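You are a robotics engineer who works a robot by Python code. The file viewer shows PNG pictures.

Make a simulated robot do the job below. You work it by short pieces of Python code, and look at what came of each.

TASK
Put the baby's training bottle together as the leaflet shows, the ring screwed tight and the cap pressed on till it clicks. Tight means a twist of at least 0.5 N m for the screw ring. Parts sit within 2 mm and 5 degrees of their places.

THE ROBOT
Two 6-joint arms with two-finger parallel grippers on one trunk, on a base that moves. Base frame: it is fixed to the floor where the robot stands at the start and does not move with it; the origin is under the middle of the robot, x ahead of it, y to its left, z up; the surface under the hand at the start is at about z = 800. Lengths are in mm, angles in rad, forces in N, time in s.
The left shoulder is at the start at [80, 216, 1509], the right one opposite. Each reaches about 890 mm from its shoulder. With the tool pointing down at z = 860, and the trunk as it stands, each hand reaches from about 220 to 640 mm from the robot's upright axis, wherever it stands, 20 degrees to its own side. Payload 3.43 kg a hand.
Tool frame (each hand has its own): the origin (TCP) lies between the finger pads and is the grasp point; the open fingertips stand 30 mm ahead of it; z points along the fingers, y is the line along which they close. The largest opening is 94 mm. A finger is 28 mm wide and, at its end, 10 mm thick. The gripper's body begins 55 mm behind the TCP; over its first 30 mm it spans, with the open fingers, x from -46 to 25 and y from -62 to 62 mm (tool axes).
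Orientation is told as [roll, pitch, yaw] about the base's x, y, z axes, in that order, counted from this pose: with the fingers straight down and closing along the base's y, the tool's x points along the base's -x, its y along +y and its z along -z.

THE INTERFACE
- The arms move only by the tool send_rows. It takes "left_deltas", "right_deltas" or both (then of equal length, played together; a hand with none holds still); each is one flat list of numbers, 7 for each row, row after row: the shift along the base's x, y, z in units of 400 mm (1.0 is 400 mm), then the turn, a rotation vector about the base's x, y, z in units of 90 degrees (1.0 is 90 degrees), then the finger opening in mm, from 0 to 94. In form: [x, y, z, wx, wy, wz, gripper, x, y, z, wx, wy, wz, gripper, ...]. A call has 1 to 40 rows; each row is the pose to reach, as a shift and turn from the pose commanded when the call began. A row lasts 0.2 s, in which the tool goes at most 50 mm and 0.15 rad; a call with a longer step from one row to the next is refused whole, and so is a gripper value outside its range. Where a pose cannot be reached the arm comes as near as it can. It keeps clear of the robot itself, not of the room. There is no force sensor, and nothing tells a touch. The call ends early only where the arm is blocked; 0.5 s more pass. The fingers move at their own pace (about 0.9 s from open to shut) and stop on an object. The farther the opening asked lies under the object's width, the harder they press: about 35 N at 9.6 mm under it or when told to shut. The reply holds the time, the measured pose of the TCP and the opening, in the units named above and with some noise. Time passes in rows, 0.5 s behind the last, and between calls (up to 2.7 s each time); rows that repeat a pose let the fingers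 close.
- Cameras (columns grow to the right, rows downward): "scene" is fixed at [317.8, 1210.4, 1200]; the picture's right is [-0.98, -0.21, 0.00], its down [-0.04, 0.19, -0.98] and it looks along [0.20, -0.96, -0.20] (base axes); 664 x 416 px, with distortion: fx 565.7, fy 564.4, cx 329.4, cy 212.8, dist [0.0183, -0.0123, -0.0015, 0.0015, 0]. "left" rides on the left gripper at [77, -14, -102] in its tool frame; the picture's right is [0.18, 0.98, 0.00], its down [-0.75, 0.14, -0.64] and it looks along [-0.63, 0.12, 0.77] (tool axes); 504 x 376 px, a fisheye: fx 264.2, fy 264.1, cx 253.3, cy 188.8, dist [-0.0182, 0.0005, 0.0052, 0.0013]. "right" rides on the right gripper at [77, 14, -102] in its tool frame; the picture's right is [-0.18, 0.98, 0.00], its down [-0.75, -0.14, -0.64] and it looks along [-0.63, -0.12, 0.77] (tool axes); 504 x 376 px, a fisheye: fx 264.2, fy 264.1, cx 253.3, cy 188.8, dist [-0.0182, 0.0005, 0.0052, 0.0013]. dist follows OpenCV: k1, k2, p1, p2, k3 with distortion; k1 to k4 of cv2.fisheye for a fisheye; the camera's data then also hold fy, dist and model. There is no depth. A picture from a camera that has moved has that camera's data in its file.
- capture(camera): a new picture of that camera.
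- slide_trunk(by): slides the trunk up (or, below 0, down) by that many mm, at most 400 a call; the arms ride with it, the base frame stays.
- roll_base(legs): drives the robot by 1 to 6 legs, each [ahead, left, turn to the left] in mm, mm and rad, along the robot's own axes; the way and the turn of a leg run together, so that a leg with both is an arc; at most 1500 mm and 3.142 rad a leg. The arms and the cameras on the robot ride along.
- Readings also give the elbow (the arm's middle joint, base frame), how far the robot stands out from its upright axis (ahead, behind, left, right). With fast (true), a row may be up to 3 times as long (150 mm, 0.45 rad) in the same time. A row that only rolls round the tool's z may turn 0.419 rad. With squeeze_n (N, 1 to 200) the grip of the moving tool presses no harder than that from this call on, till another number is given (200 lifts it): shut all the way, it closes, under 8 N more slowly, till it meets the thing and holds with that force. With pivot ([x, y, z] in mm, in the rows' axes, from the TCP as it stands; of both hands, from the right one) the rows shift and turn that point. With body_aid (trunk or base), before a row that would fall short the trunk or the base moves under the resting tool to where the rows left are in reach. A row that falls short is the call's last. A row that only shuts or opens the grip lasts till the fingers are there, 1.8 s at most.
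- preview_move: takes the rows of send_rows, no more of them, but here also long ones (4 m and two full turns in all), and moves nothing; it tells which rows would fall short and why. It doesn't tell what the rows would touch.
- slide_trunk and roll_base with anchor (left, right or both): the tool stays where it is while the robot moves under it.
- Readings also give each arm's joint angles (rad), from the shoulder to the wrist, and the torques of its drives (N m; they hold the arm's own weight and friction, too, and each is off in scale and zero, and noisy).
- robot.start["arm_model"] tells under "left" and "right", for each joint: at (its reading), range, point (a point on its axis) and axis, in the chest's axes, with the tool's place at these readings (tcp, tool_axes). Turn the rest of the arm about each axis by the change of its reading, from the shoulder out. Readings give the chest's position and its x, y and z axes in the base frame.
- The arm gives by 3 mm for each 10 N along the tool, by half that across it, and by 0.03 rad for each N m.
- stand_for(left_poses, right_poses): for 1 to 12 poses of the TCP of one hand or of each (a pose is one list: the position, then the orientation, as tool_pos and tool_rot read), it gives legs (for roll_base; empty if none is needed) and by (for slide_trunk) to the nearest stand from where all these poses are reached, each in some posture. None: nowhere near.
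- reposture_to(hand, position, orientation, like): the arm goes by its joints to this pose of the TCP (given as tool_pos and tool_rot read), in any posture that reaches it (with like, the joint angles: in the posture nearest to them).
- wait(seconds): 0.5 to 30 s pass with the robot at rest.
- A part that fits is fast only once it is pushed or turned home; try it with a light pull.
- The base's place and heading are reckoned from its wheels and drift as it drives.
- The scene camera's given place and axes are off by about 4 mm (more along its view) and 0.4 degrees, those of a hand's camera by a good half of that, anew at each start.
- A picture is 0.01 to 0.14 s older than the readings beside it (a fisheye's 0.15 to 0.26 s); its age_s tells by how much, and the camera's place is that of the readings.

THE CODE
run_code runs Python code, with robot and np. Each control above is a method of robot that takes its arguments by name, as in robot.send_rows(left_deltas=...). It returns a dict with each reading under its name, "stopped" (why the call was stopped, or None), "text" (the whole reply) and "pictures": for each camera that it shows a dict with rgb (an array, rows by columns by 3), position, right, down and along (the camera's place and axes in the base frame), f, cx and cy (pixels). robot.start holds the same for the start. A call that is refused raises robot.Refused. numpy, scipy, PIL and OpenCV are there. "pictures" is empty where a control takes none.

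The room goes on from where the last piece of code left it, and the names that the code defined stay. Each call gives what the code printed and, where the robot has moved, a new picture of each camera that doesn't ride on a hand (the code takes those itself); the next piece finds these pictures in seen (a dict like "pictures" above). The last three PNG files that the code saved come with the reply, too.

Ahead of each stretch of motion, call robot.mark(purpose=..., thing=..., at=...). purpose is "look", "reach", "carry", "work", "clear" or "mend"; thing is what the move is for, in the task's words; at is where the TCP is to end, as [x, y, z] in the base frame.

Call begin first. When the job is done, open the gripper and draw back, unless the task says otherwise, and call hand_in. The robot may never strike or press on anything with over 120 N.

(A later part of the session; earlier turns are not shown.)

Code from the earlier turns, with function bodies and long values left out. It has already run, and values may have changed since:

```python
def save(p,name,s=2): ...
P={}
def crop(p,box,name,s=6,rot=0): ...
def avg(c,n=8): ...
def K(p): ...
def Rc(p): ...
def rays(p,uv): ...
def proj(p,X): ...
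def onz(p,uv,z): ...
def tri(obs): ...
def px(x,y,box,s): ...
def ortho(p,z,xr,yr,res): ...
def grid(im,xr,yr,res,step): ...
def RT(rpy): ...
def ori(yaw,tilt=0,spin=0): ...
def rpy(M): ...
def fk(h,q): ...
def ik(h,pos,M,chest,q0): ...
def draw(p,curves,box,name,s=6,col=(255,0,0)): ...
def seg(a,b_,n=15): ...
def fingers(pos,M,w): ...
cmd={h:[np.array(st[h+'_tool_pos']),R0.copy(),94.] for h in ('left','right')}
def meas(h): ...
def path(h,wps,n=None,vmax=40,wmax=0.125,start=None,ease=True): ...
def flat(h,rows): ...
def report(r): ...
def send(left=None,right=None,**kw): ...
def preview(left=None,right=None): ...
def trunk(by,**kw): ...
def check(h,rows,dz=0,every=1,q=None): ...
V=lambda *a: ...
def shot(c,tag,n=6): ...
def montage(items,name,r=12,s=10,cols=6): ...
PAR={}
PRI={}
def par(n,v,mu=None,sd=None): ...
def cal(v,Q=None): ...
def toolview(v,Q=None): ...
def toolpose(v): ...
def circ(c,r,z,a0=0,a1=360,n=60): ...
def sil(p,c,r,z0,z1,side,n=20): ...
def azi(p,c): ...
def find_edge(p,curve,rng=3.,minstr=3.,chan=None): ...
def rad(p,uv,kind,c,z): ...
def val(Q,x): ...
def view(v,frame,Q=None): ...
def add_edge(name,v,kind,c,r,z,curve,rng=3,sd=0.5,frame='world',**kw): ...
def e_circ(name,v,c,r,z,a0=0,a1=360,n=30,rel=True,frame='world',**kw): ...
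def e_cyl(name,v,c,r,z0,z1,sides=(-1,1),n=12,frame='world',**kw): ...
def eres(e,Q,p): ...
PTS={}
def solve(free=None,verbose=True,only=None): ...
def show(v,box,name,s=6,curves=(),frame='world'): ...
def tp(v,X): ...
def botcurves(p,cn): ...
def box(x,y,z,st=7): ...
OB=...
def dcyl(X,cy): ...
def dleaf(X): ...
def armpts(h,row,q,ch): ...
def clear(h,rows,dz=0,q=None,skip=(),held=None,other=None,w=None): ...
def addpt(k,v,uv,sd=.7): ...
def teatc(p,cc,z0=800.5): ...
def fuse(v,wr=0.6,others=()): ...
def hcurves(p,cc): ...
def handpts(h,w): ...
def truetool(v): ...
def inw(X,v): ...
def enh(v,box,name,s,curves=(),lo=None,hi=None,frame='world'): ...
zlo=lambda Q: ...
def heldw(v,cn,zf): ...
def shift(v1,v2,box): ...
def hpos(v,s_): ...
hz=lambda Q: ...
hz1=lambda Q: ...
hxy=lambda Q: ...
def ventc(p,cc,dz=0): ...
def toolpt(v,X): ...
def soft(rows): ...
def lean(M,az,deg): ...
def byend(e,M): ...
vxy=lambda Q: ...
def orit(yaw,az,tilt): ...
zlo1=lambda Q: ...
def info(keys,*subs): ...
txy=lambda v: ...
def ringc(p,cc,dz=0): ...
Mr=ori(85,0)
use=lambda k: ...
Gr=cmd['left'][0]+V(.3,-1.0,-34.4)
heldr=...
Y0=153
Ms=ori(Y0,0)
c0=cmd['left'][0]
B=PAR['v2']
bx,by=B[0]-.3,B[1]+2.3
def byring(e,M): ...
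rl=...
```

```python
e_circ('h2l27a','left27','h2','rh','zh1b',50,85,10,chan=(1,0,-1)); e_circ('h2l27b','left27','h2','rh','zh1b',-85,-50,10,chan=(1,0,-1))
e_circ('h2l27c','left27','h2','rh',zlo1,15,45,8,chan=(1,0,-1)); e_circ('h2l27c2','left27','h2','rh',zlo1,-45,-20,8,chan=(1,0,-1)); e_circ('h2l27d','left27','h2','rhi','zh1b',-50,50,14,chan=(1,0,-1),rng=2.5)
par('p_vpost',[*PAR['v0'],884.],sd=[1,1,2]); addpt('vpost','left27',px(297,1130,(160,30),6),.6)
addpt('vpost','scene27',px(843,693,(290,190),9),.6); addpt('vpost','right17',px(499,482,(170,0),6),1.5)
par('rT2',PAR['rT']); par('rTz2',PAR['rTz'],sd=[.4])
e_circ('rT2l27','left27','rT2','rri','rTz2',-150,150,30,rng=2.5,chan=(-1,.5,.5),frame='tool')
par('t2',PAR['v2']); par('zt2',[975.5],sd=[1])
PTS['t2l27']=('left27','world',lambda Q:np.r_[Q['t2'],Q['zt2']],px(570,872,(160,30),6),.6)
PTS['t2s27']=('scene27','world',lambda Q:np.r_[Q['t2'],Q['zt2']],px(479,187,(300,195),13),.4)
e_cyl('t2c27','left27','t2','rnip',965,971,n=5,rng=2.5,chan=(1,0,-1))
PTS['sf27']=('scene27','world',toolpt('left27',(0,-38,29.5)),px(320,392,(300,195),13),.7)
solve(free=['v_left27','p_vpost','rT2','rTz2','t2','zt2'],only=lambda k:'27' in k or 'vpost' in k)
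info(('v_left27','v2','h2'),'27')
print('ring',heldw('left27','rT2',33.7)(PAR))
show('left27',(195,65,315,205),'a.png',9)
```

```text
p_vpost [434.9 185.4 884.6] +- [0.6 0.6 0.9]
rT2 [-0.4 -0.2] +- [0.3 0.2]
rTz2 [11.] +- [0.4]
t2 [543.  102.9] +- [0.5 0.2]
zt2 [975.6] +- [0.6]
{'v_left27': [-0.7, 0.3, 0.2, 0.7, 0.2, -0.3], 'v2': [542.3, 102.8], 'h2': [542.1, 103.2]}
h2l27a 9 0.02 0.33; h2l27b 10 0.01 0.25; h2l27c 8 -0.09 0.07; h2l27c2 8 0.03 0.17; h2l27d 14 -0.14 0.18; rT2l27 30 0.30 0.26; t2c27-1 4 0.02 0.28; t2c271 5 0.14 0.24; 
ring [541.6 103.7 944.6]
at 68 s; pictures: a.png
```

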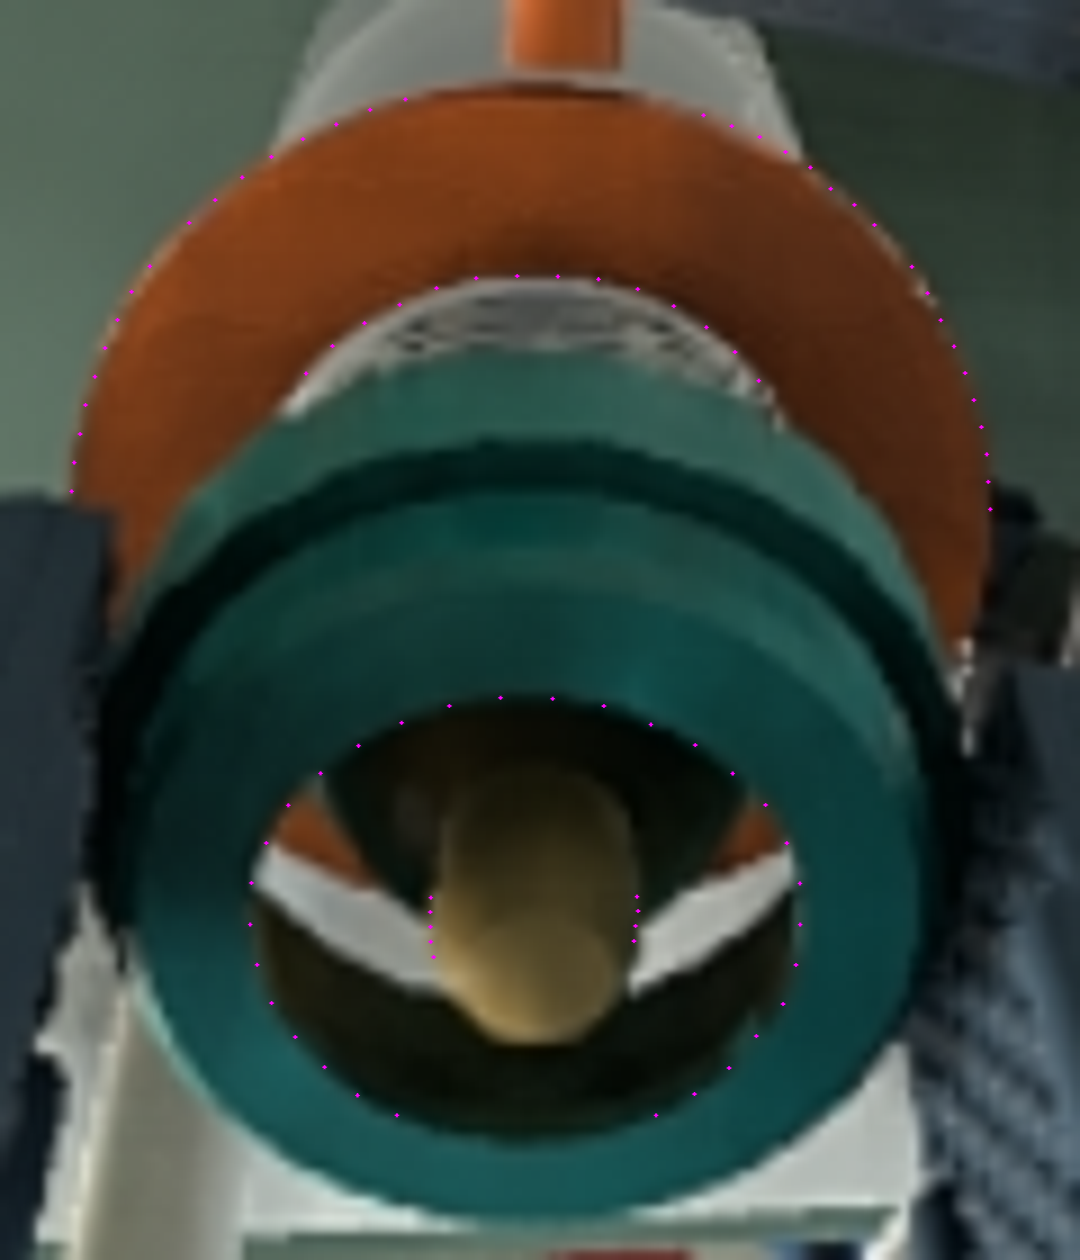

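```python
c0=cmd['left'][0]; d=V(.9,-.8,0)
send(left=[[c0+d*f_+V(0,0,z),Ms,42] for f_,z in ((.8,-1.5),(1,-4.5),(1,-8),(1,-11),(1,-14),(1,-17),(1,-19.5),(1,-21),(1,-21.3))])
def look(tag,n=8):
    for c_ in ('scene','left','right'): shot(c_,tag,n)
    fuse('left'+tag); fuse('right'+tag)
    for h in ('left','right'): PRI['v_'+h+tag]=(np.zeros(6),V(2.5,2.5,2.5,1.1,1.1,1.1))
look('28'); print(toolpose('left28')[0])
show('left28',(160,30,350,230),'a.png',6,[circ(PAR['h2'],35.7,915.7),circ(PAR['t2'],4.5,975.6)])
show('scene28',(300,195,380,275),'b.png',13,[])
crop(P['right28'],(60,0,400,130),'c.png',4)
```

```text
t 70.2 stopped None trunk [-770.0, 70.0] base [2.7, -0.7, -0.001]
left [542.9 102.  956.7] err [ 0.  -2.3 -1.7] roterr(mrad) [-1.8 -1.3 -1.4] w 56.0 q [-0.239, 0.351, 0.0, 1.48, 0.002, -1.829, 2.908] tq [0.49, 15.03, 0.48, 7.63, -0.16, -0.22, -0.13]
right [537.2  89.  832.8] err [ 0.6 -0.3 -0.4] roterr(mrad) [-0.5 -1.5 -5.3] w 56.9 q [-0.323, 0.356, 0.0, 0.653, 1.522, -0.778, 1.182] tq [0.0, 12.54, 0.11, 4.9, 0.61, 0.06, 0.01]
[543.2 102.3 956.7]
at 70 s; pictures: scene, a.png, b.png, c.png
```

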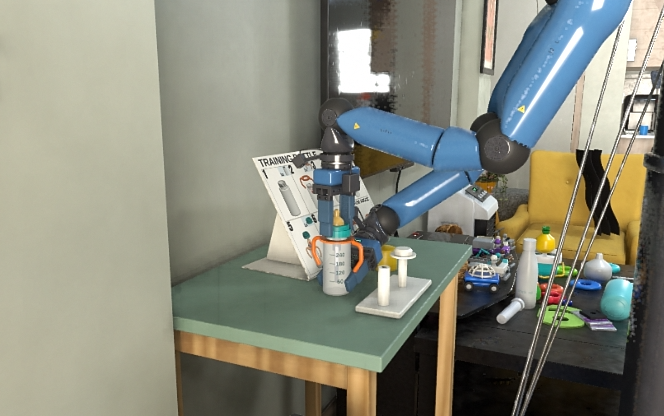

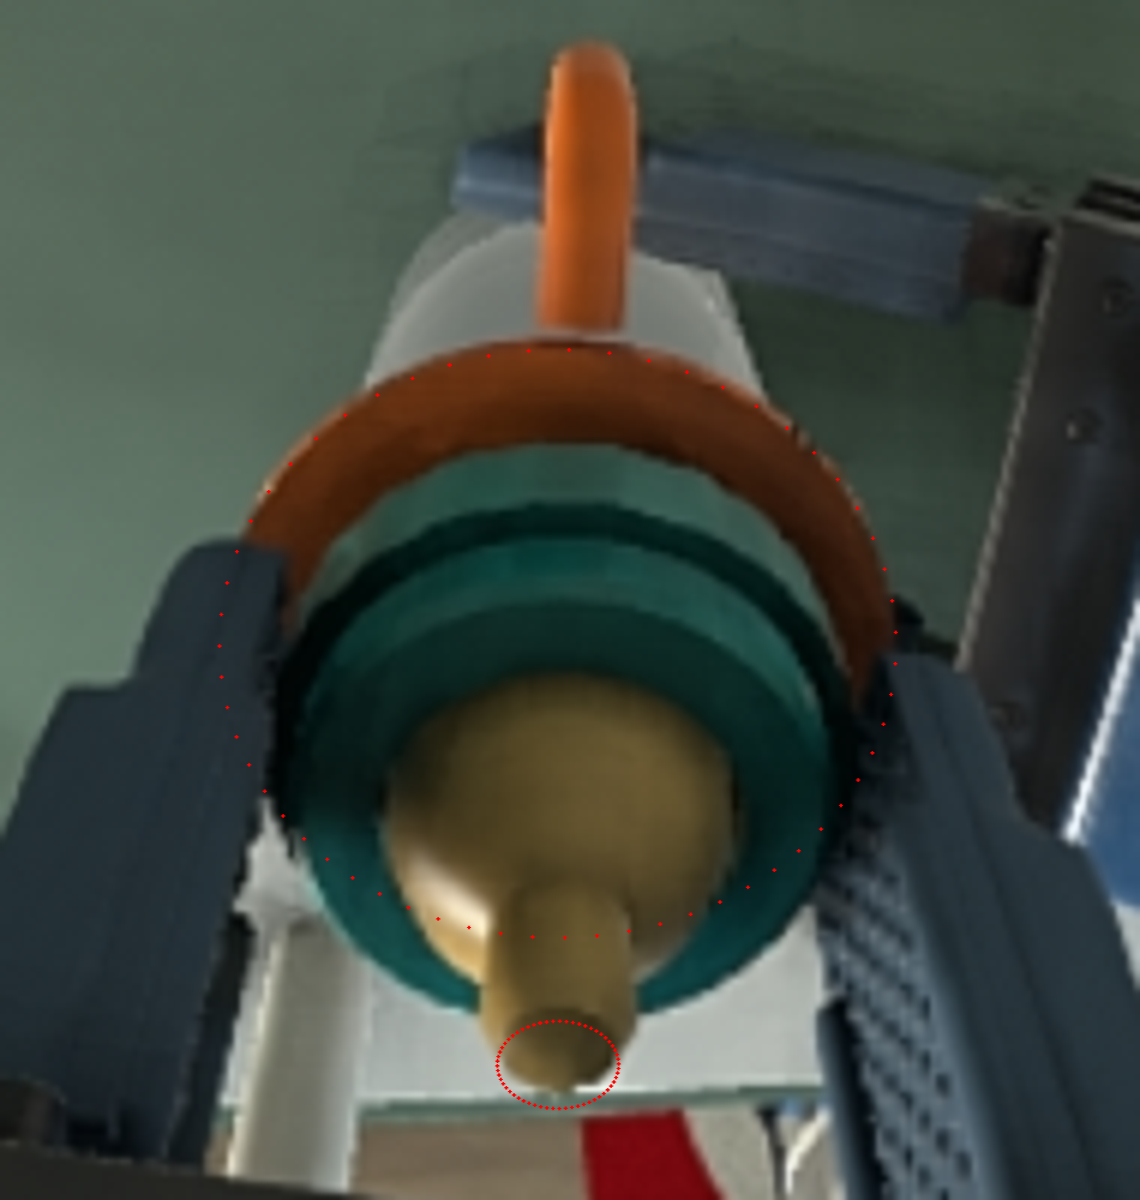

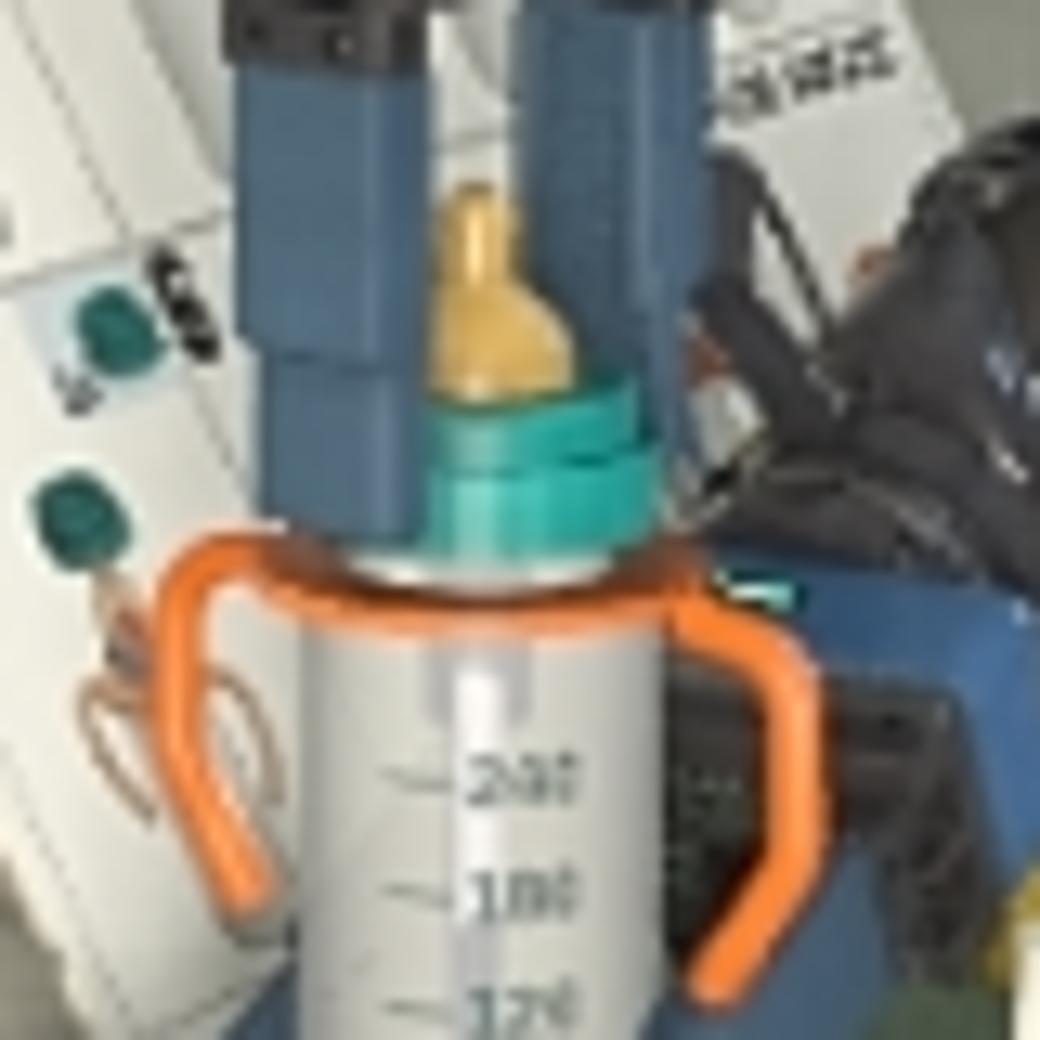

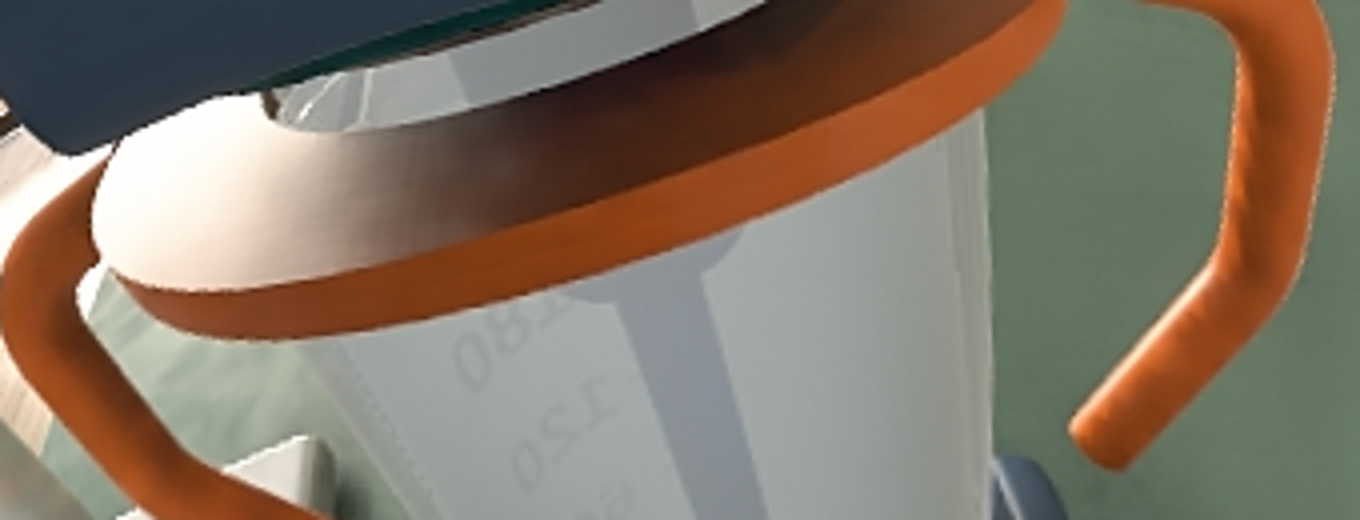

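```python
c0=cmd['left'][0]
send(left=[[c0+V(0,0,z),Ms,42] for z in (-1.5,-3.2,-4.5,-4.7)])
look('29'); print(toolpose('left29')[0], shift('scene28','scene29',(336,224,347,236)))
show('scene29',(300,195,380,275),'b.png',13,[])
crop(P['right29'],(60,0,400,130),'c.png',4)
```

```text
t 71.1 stopped None trunk [-770.0, 70.0] base [2.7, -0.7, -0.001]
left [543.1 101.9 956.6] err [ 0.2 -2.4  2.9] roterr(mrad) [-1.8 -1.3 -2.4] w 56.0 q [-0.239, 0.354, 0.0, 1.473, 0.002, -1.827, 2.908] tq [0.36, 13.13, 0.02, 5.09, -0.1, 0.42, -0.06]
right [537.2  89.  832.8] err [ 0.6 -0.3 -0.4] roterr(mrad) [-1.8  0.7 -3.7] w 56.9 q [-0.323, 0.361, 0.0, 0.644, 1.525, -0.778, 1.178] tq [-1.14, 12.47, 0.31, 5.1, 0.48, -0.68, 0.02]
[543.4 102.2 956.6] ([-0.06, 0.02], 0.991)
at 71 s; pictures: scene, b.png, c.png
```

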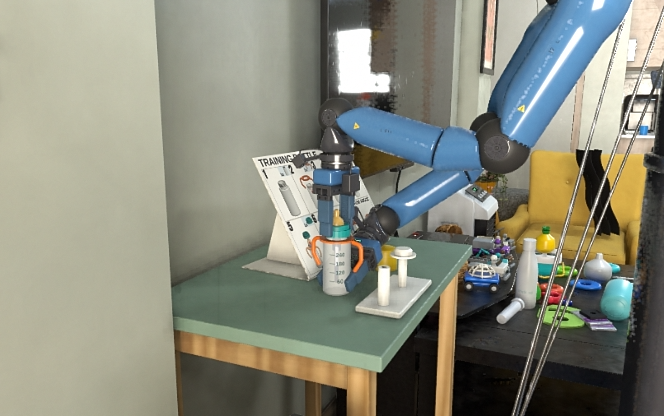

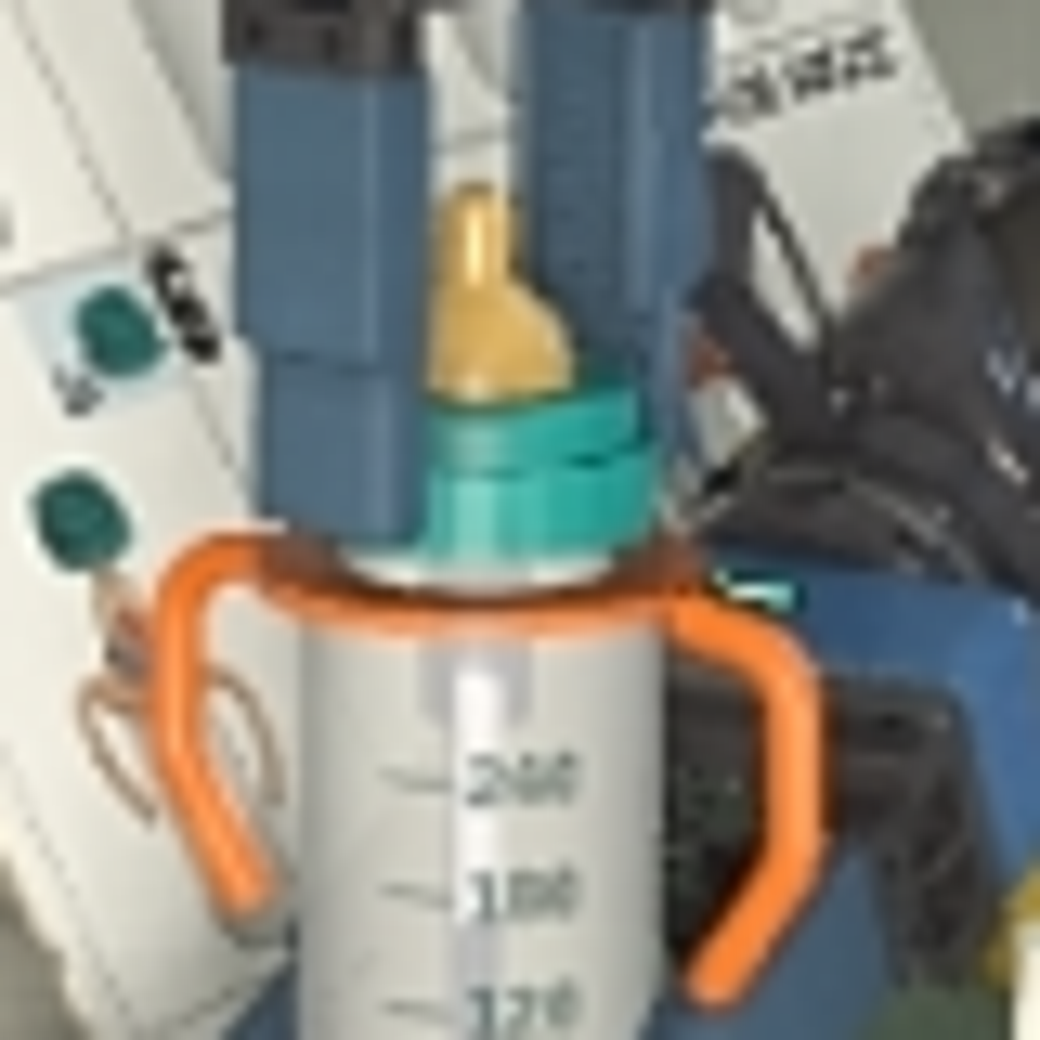

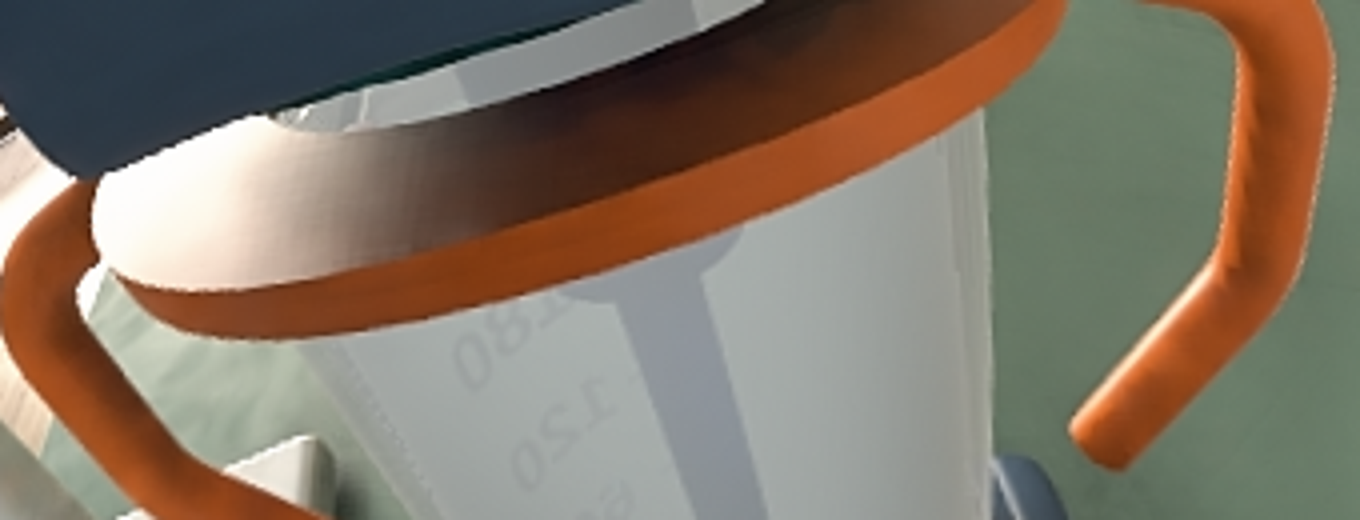

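```python
yaw=Y0
def turn(deg,dz=0,step=14,g=42,ease=True):
    global yaw
    n=max(1,int(np.ceil(abs(deg)/step)))
    w=np.ones(n+(2 if ease and n>1 else 0))
    if ease and n>1: w[0]=.5; w[-2]=.5; w[-1]=.08
    u=np.cumsum(w)/w.sum(); c0=cmd['left'][0]
    rows=[[c0+V(0,0,dz*f_),ori(yaw-deg*f_,0),g] for f_ in u]
    yaw-=deg; return rows
robot.mark(purpose='work',thing='screw ring',at=[float(B[0]),float(B[1]),950])
send(left=turn(160))
look('30'); print(toolpose('left30')[0])
show('left30',(160,30,350,230),'a.png',5)
show('scene30',(300,195,380,295),'b.png',11,[])
crop(P['right30'],(60,0,400,130),'c.png',4)
```

```text
t 74.2 stopped None trunk [-770.0, 70.0] base [2.7, -0.7, -0.001]
left [541.8 101.7 954.6] err [-1.1 -2.6  0.9] roterr(mrad) [2.8 6.7 3.2] w 56.0 q [-0.239, 0.356, 0.0, 1.466, 0.0, -1.829, 0.122] tq [0.92, 13.86, 0.16, 5.88, -0.07, 0.66, -0.17]
right [537.5  88.8 832.9] err [ 0.9 -0.5 -0.3] roterr(mrad) [-0.6  3.7 -1.4] w 56.9 q [-0.321, 0.365, 0.0, 0.637, 1.522, -0.784, 1.18] tq [-1.22, 12.29, 0.11, 4.83, 0.48, -0.8, -0.18]
[542.1 101.2 954.9]
at 74 s; pictures: scene, a.png, b.png, c.png
```

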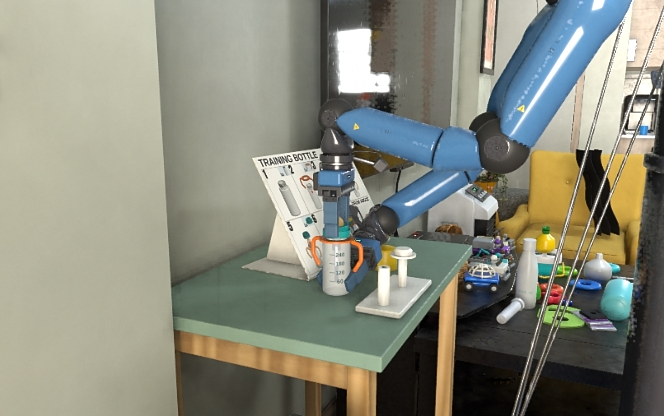

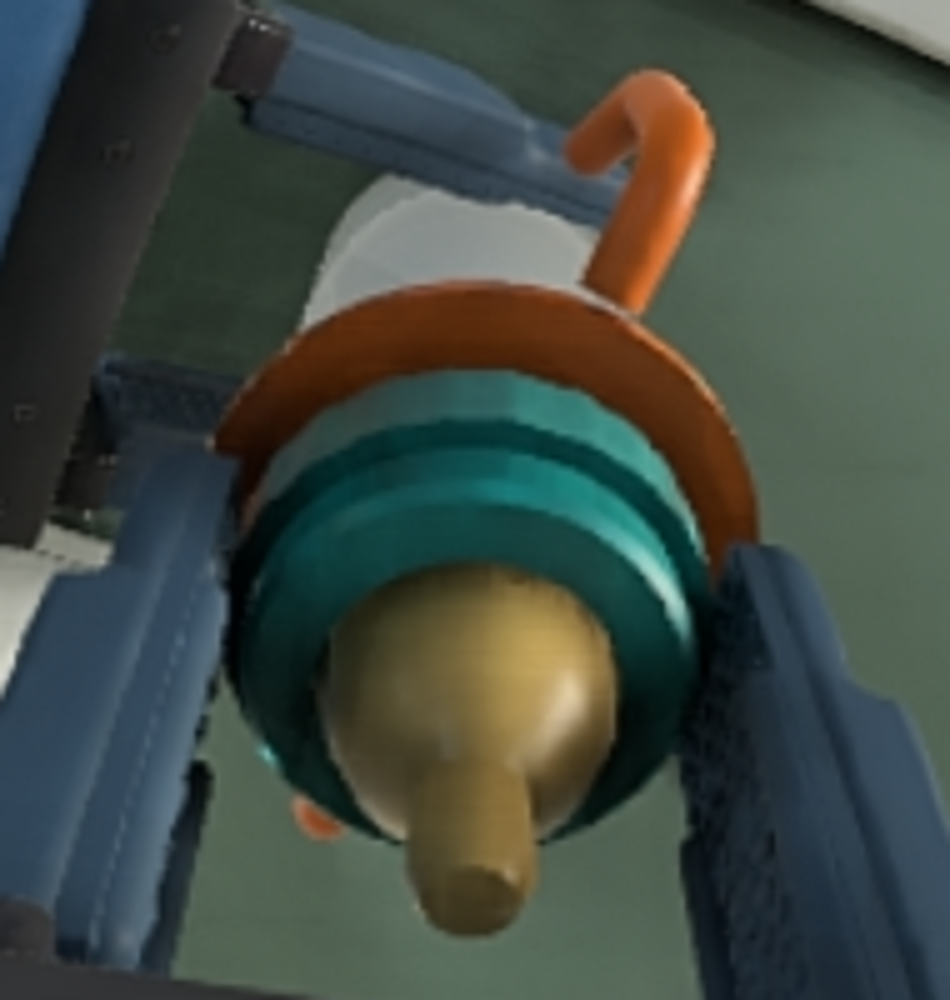

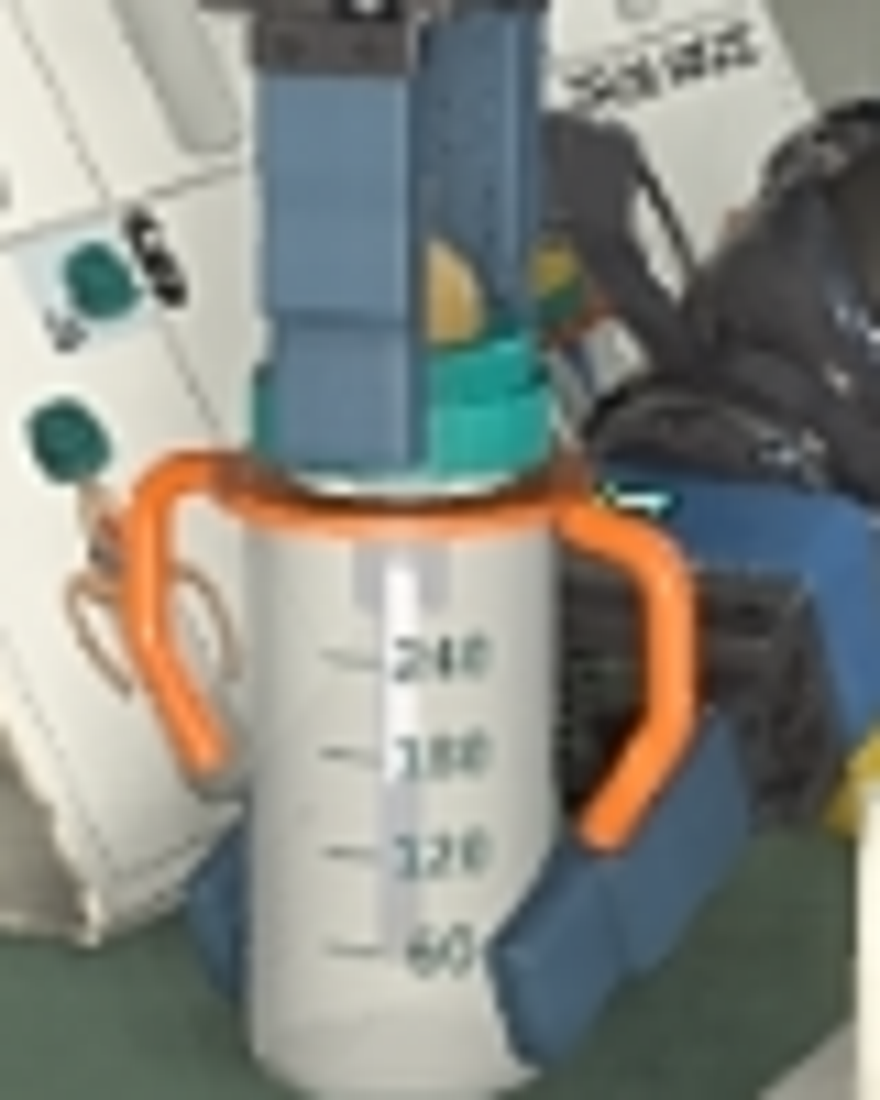

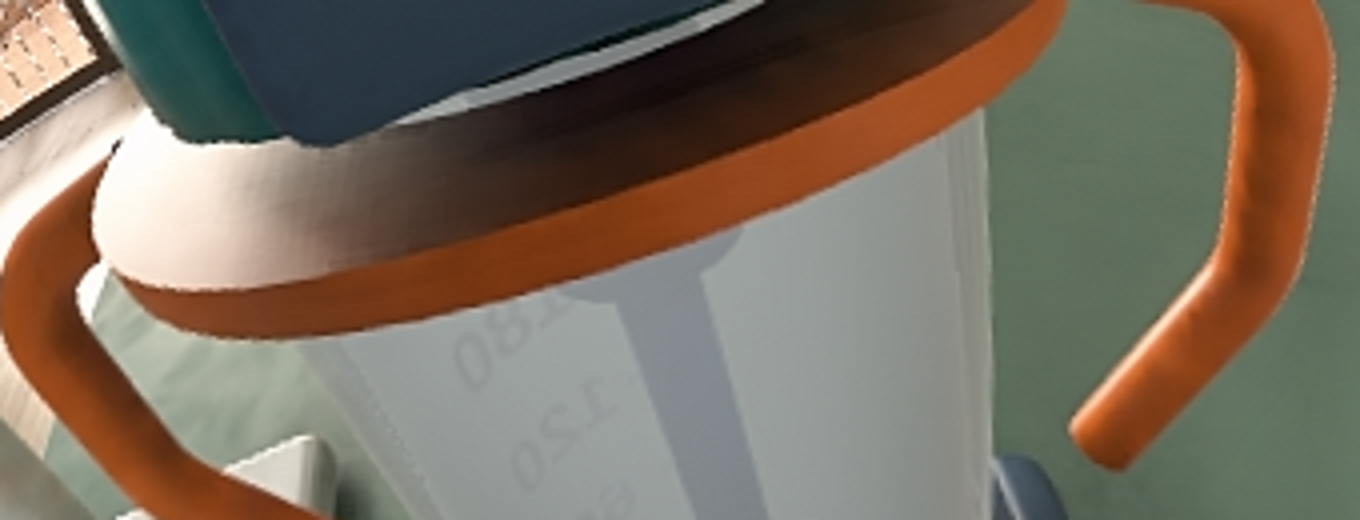

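```python
send(left=turn(108,dz=-0.6))
look('31'); print(toolpose('left31')[0])
show('scene31',(300,195,380,295),'b.png',11,[])
crop(P['right31'],(60,0,400,130),'c.png',4)
```

```text
t 76.4 stopped None trunk [-770.0, 70.0] base [2.7, -0.7, -0.001]
left [543.5 102.5 953.1] err [ 0.6 -1.8  0. ] roterr(mrad) [1.8 1.4 2.1] w 56.0 q [-0.239, 0.354, 0.0, 1.466, -0.002, -1.82, -1.766] tq [-0.82, 14.04, 0.45, 5.65, 0.48, 0.71, -0.17]
right [537.   88.2 832.1] err [ 0.4 -1.1 -1.1] roterr(mrad) [ 0.   2.6 -0.2] w 56.9 q [-0.319, 0.365, 0.0, 0.637, 1.527, -0.785, 1.173] tq [-2.16, 12.55, 0.24, 4.81, 0.39, -0.93, -0.14]
[543.3 102.5 953.2]
at 76 s; pictures: scene, b.png, c.png
```

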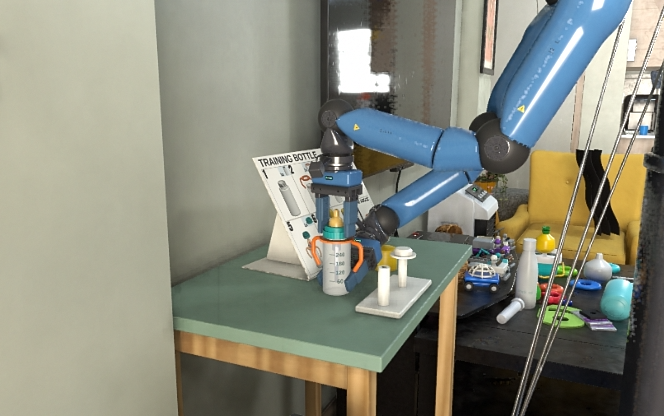

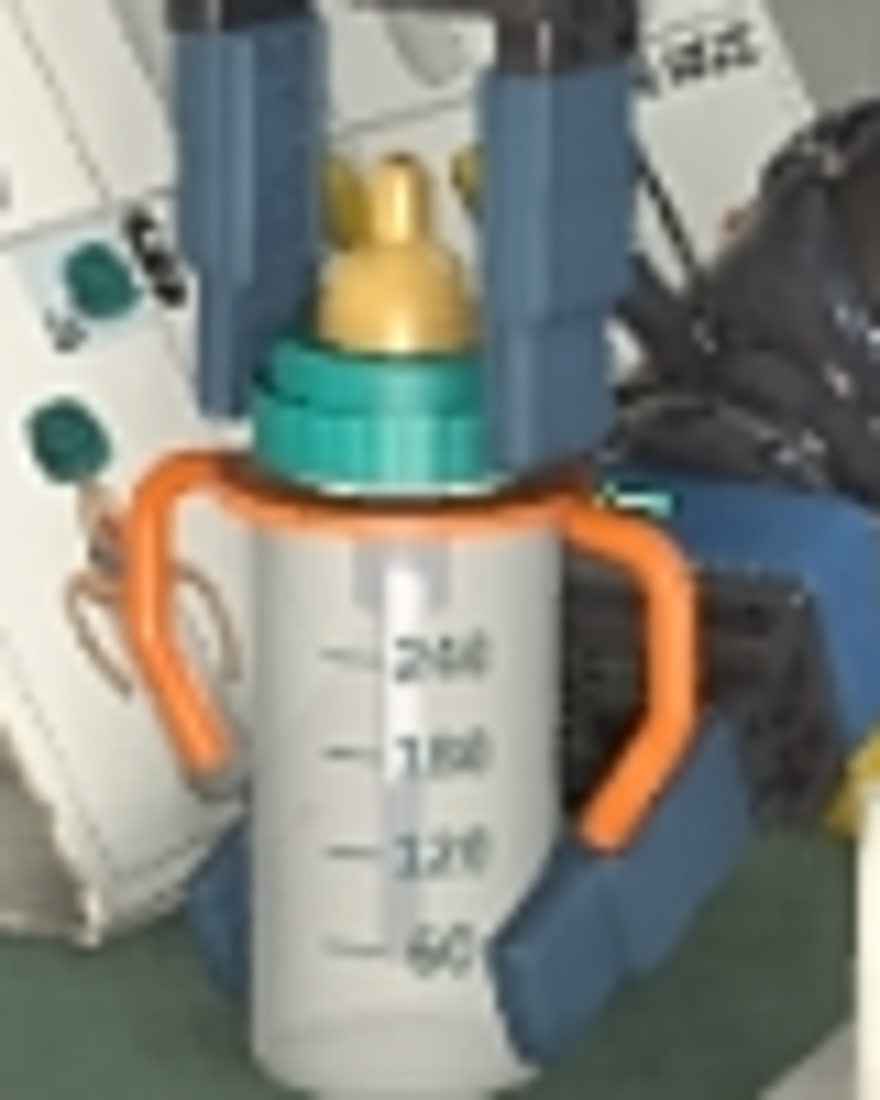

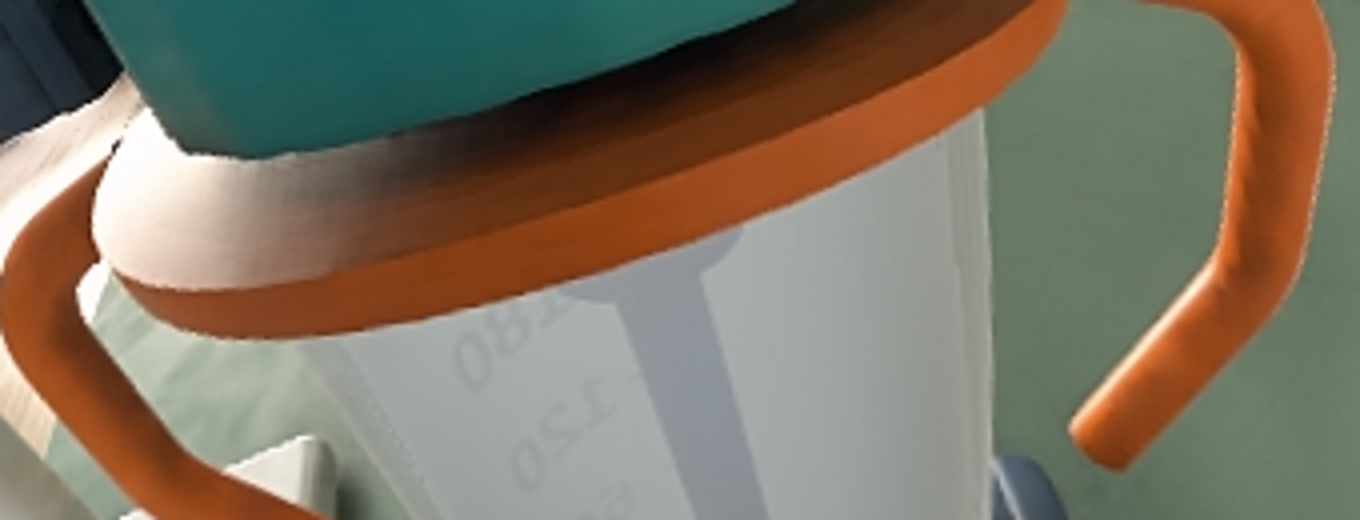

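```python
rows=turn(66,dz=-0.4)
rows=[[r_[0]+V(-.3,.6,0),r_[1],r_[2]] for r_ in rows]
send(left=rows)
look('32'); print(toolpose('left32')[0])
show('scene32',(300,195,380,295),'b.png',11,[])
crop(P['right32'],(60,0,400,130),'c.png',4)
```

```text
t 78.0 stopped None trunk [-770.0, 70.0] base [2.7, -0.7, -0.001]
left [542.7 101.8 953.1] err [ 0.1 -3.1  0.4] roterr(mrad) [-1.1 -3.  -0.1] w 56.0 q [-0.241, 0.349, 0.0, 1.471, -0.002, -1.817, -2.918] tq [-0.93, 12.7, 0.47, 6.24, 0.25, -0.19, -0.14]
right [536.7  88.3 832. ] err [ 0.1 -1.  -1.2] roterr(mrad) [-2.  -2.7  2. ] w 56.9 q [-0.321, 0.361, 0.0, 0.642, 1.527, -0.785, 1.169] tq [-0.96, 13.91, 0.21, 4.96, 0.82, -0.55, -0.05]
[542.9 101.6 952.8]
at 78 s; pictures: scene, b.png, c.png
```

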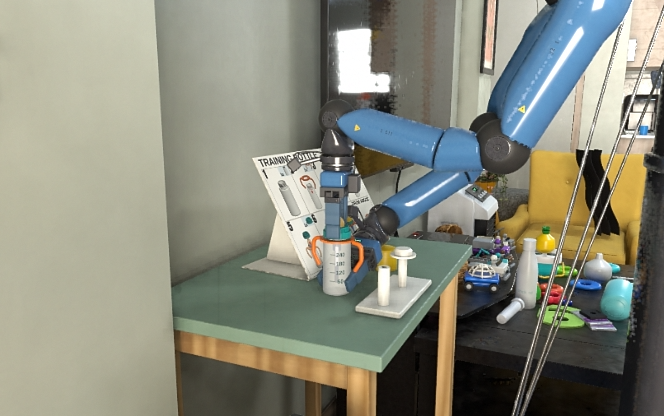

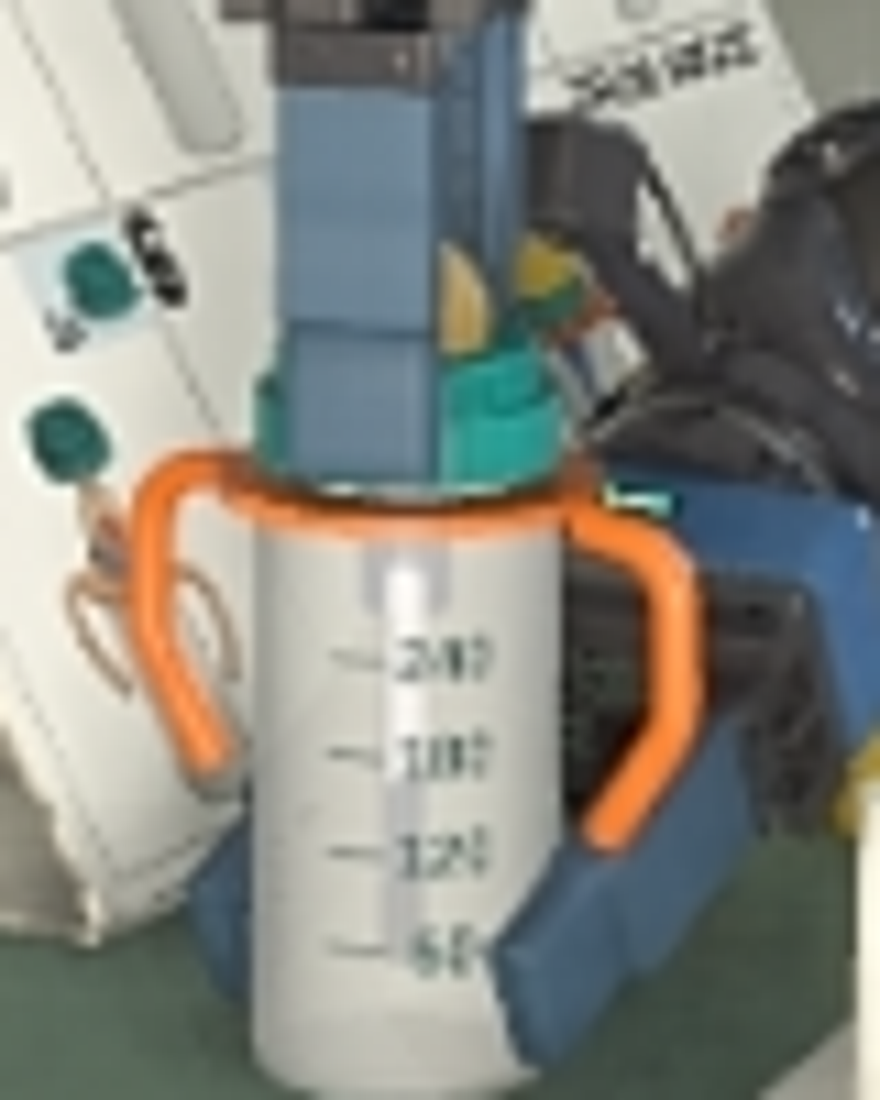

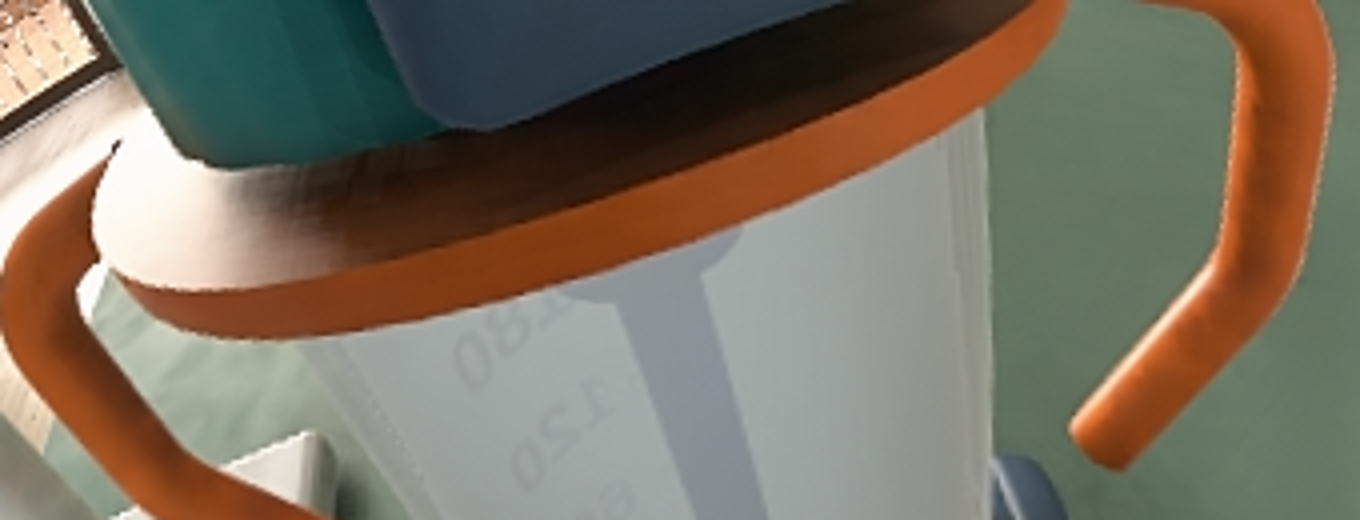

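```python
c0=cmd['left'][0]; c1=V(542.6,104.3,954.6); Mn=cmd['left'][1]
send(left=[[c1,Mn,42],[c1,Mn,70]])
rows=turn(-300,step=22,g=70)
send(left=rows)
look('33'); print(toolpose('left33')[0])
par('rT3',[0,0]); par('rTz3',[11.],sd=[1.])
e_circ('rT3a','left33','rT3','rr2','rTz3',-60,60,14,rng=3,frame='tool',minstr=1.5)
show('left33',(160,30,350,230),'a.png',6,[circ((0,0),16,11.3),circ((0,0),24,11.3),circ((0,0),28,33.7)],frame='tool')
show('scene33',(300,195,380,295),'b.png',11,[])
```

```text
t 78.8 stopped None trunk [-770.0, 70.0] base [2.7, -0.7, -0.001]
left [541.1 101.6 952.1] err [-1.5 -2.7 -2.5] roterr(mrad) [-1.1 -3.  -0.1] w 69.7 q [-0.243, 0.346, 0.0, 1.477, -0.002, -1.82, -2.918] tq [0.19, 14.88, 0.46, 6.49, -0.07, -0.01, -0.13]
right [536.8  88.5 832. ] err [ 0.2 -0.8 -1.2] roterr(mrad) [-1.1 -0.4  2.5] w 56.9 q [-0.321, 0.363, 0.0, 0.641, 1.522, -0.785, 1.175] tq [-0.47, 13.15, 0.31, 5.23, 0.63, -0.23, 0.06]
t 82.3 stopped None trunk [-770.0, 70.0] base [2.7, -0.7, -0.001]
left [541.9 102.3 951.6] err [-0.7 -2.  -3. ] roterr(mrad) [ 1.2  4.1 -1.9] w 69.7 q [-0.241, 0.354, 0.0, 1.464, 0.0, -1.824, 2.318] tq [0.38, 14.65, 0.84, 6.31, 0.0, 0.21, -0.07]
right [536.9  88.6 832. ] err [ 0.3 -0.7 -1.2] roterr(mrad) [-1.1 -0.4  2.5] w 56.9 q [-0.321, 0.363, 0.0, 0.641, 1.524, -0.785, 1.175] tq [-0.3, 13.06, 0.43, 4.52, 0.56, -0.22, 0.03]
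[542.3 102.3 952. ]
at 82 s; pictures: scene, a.png, b.png
```

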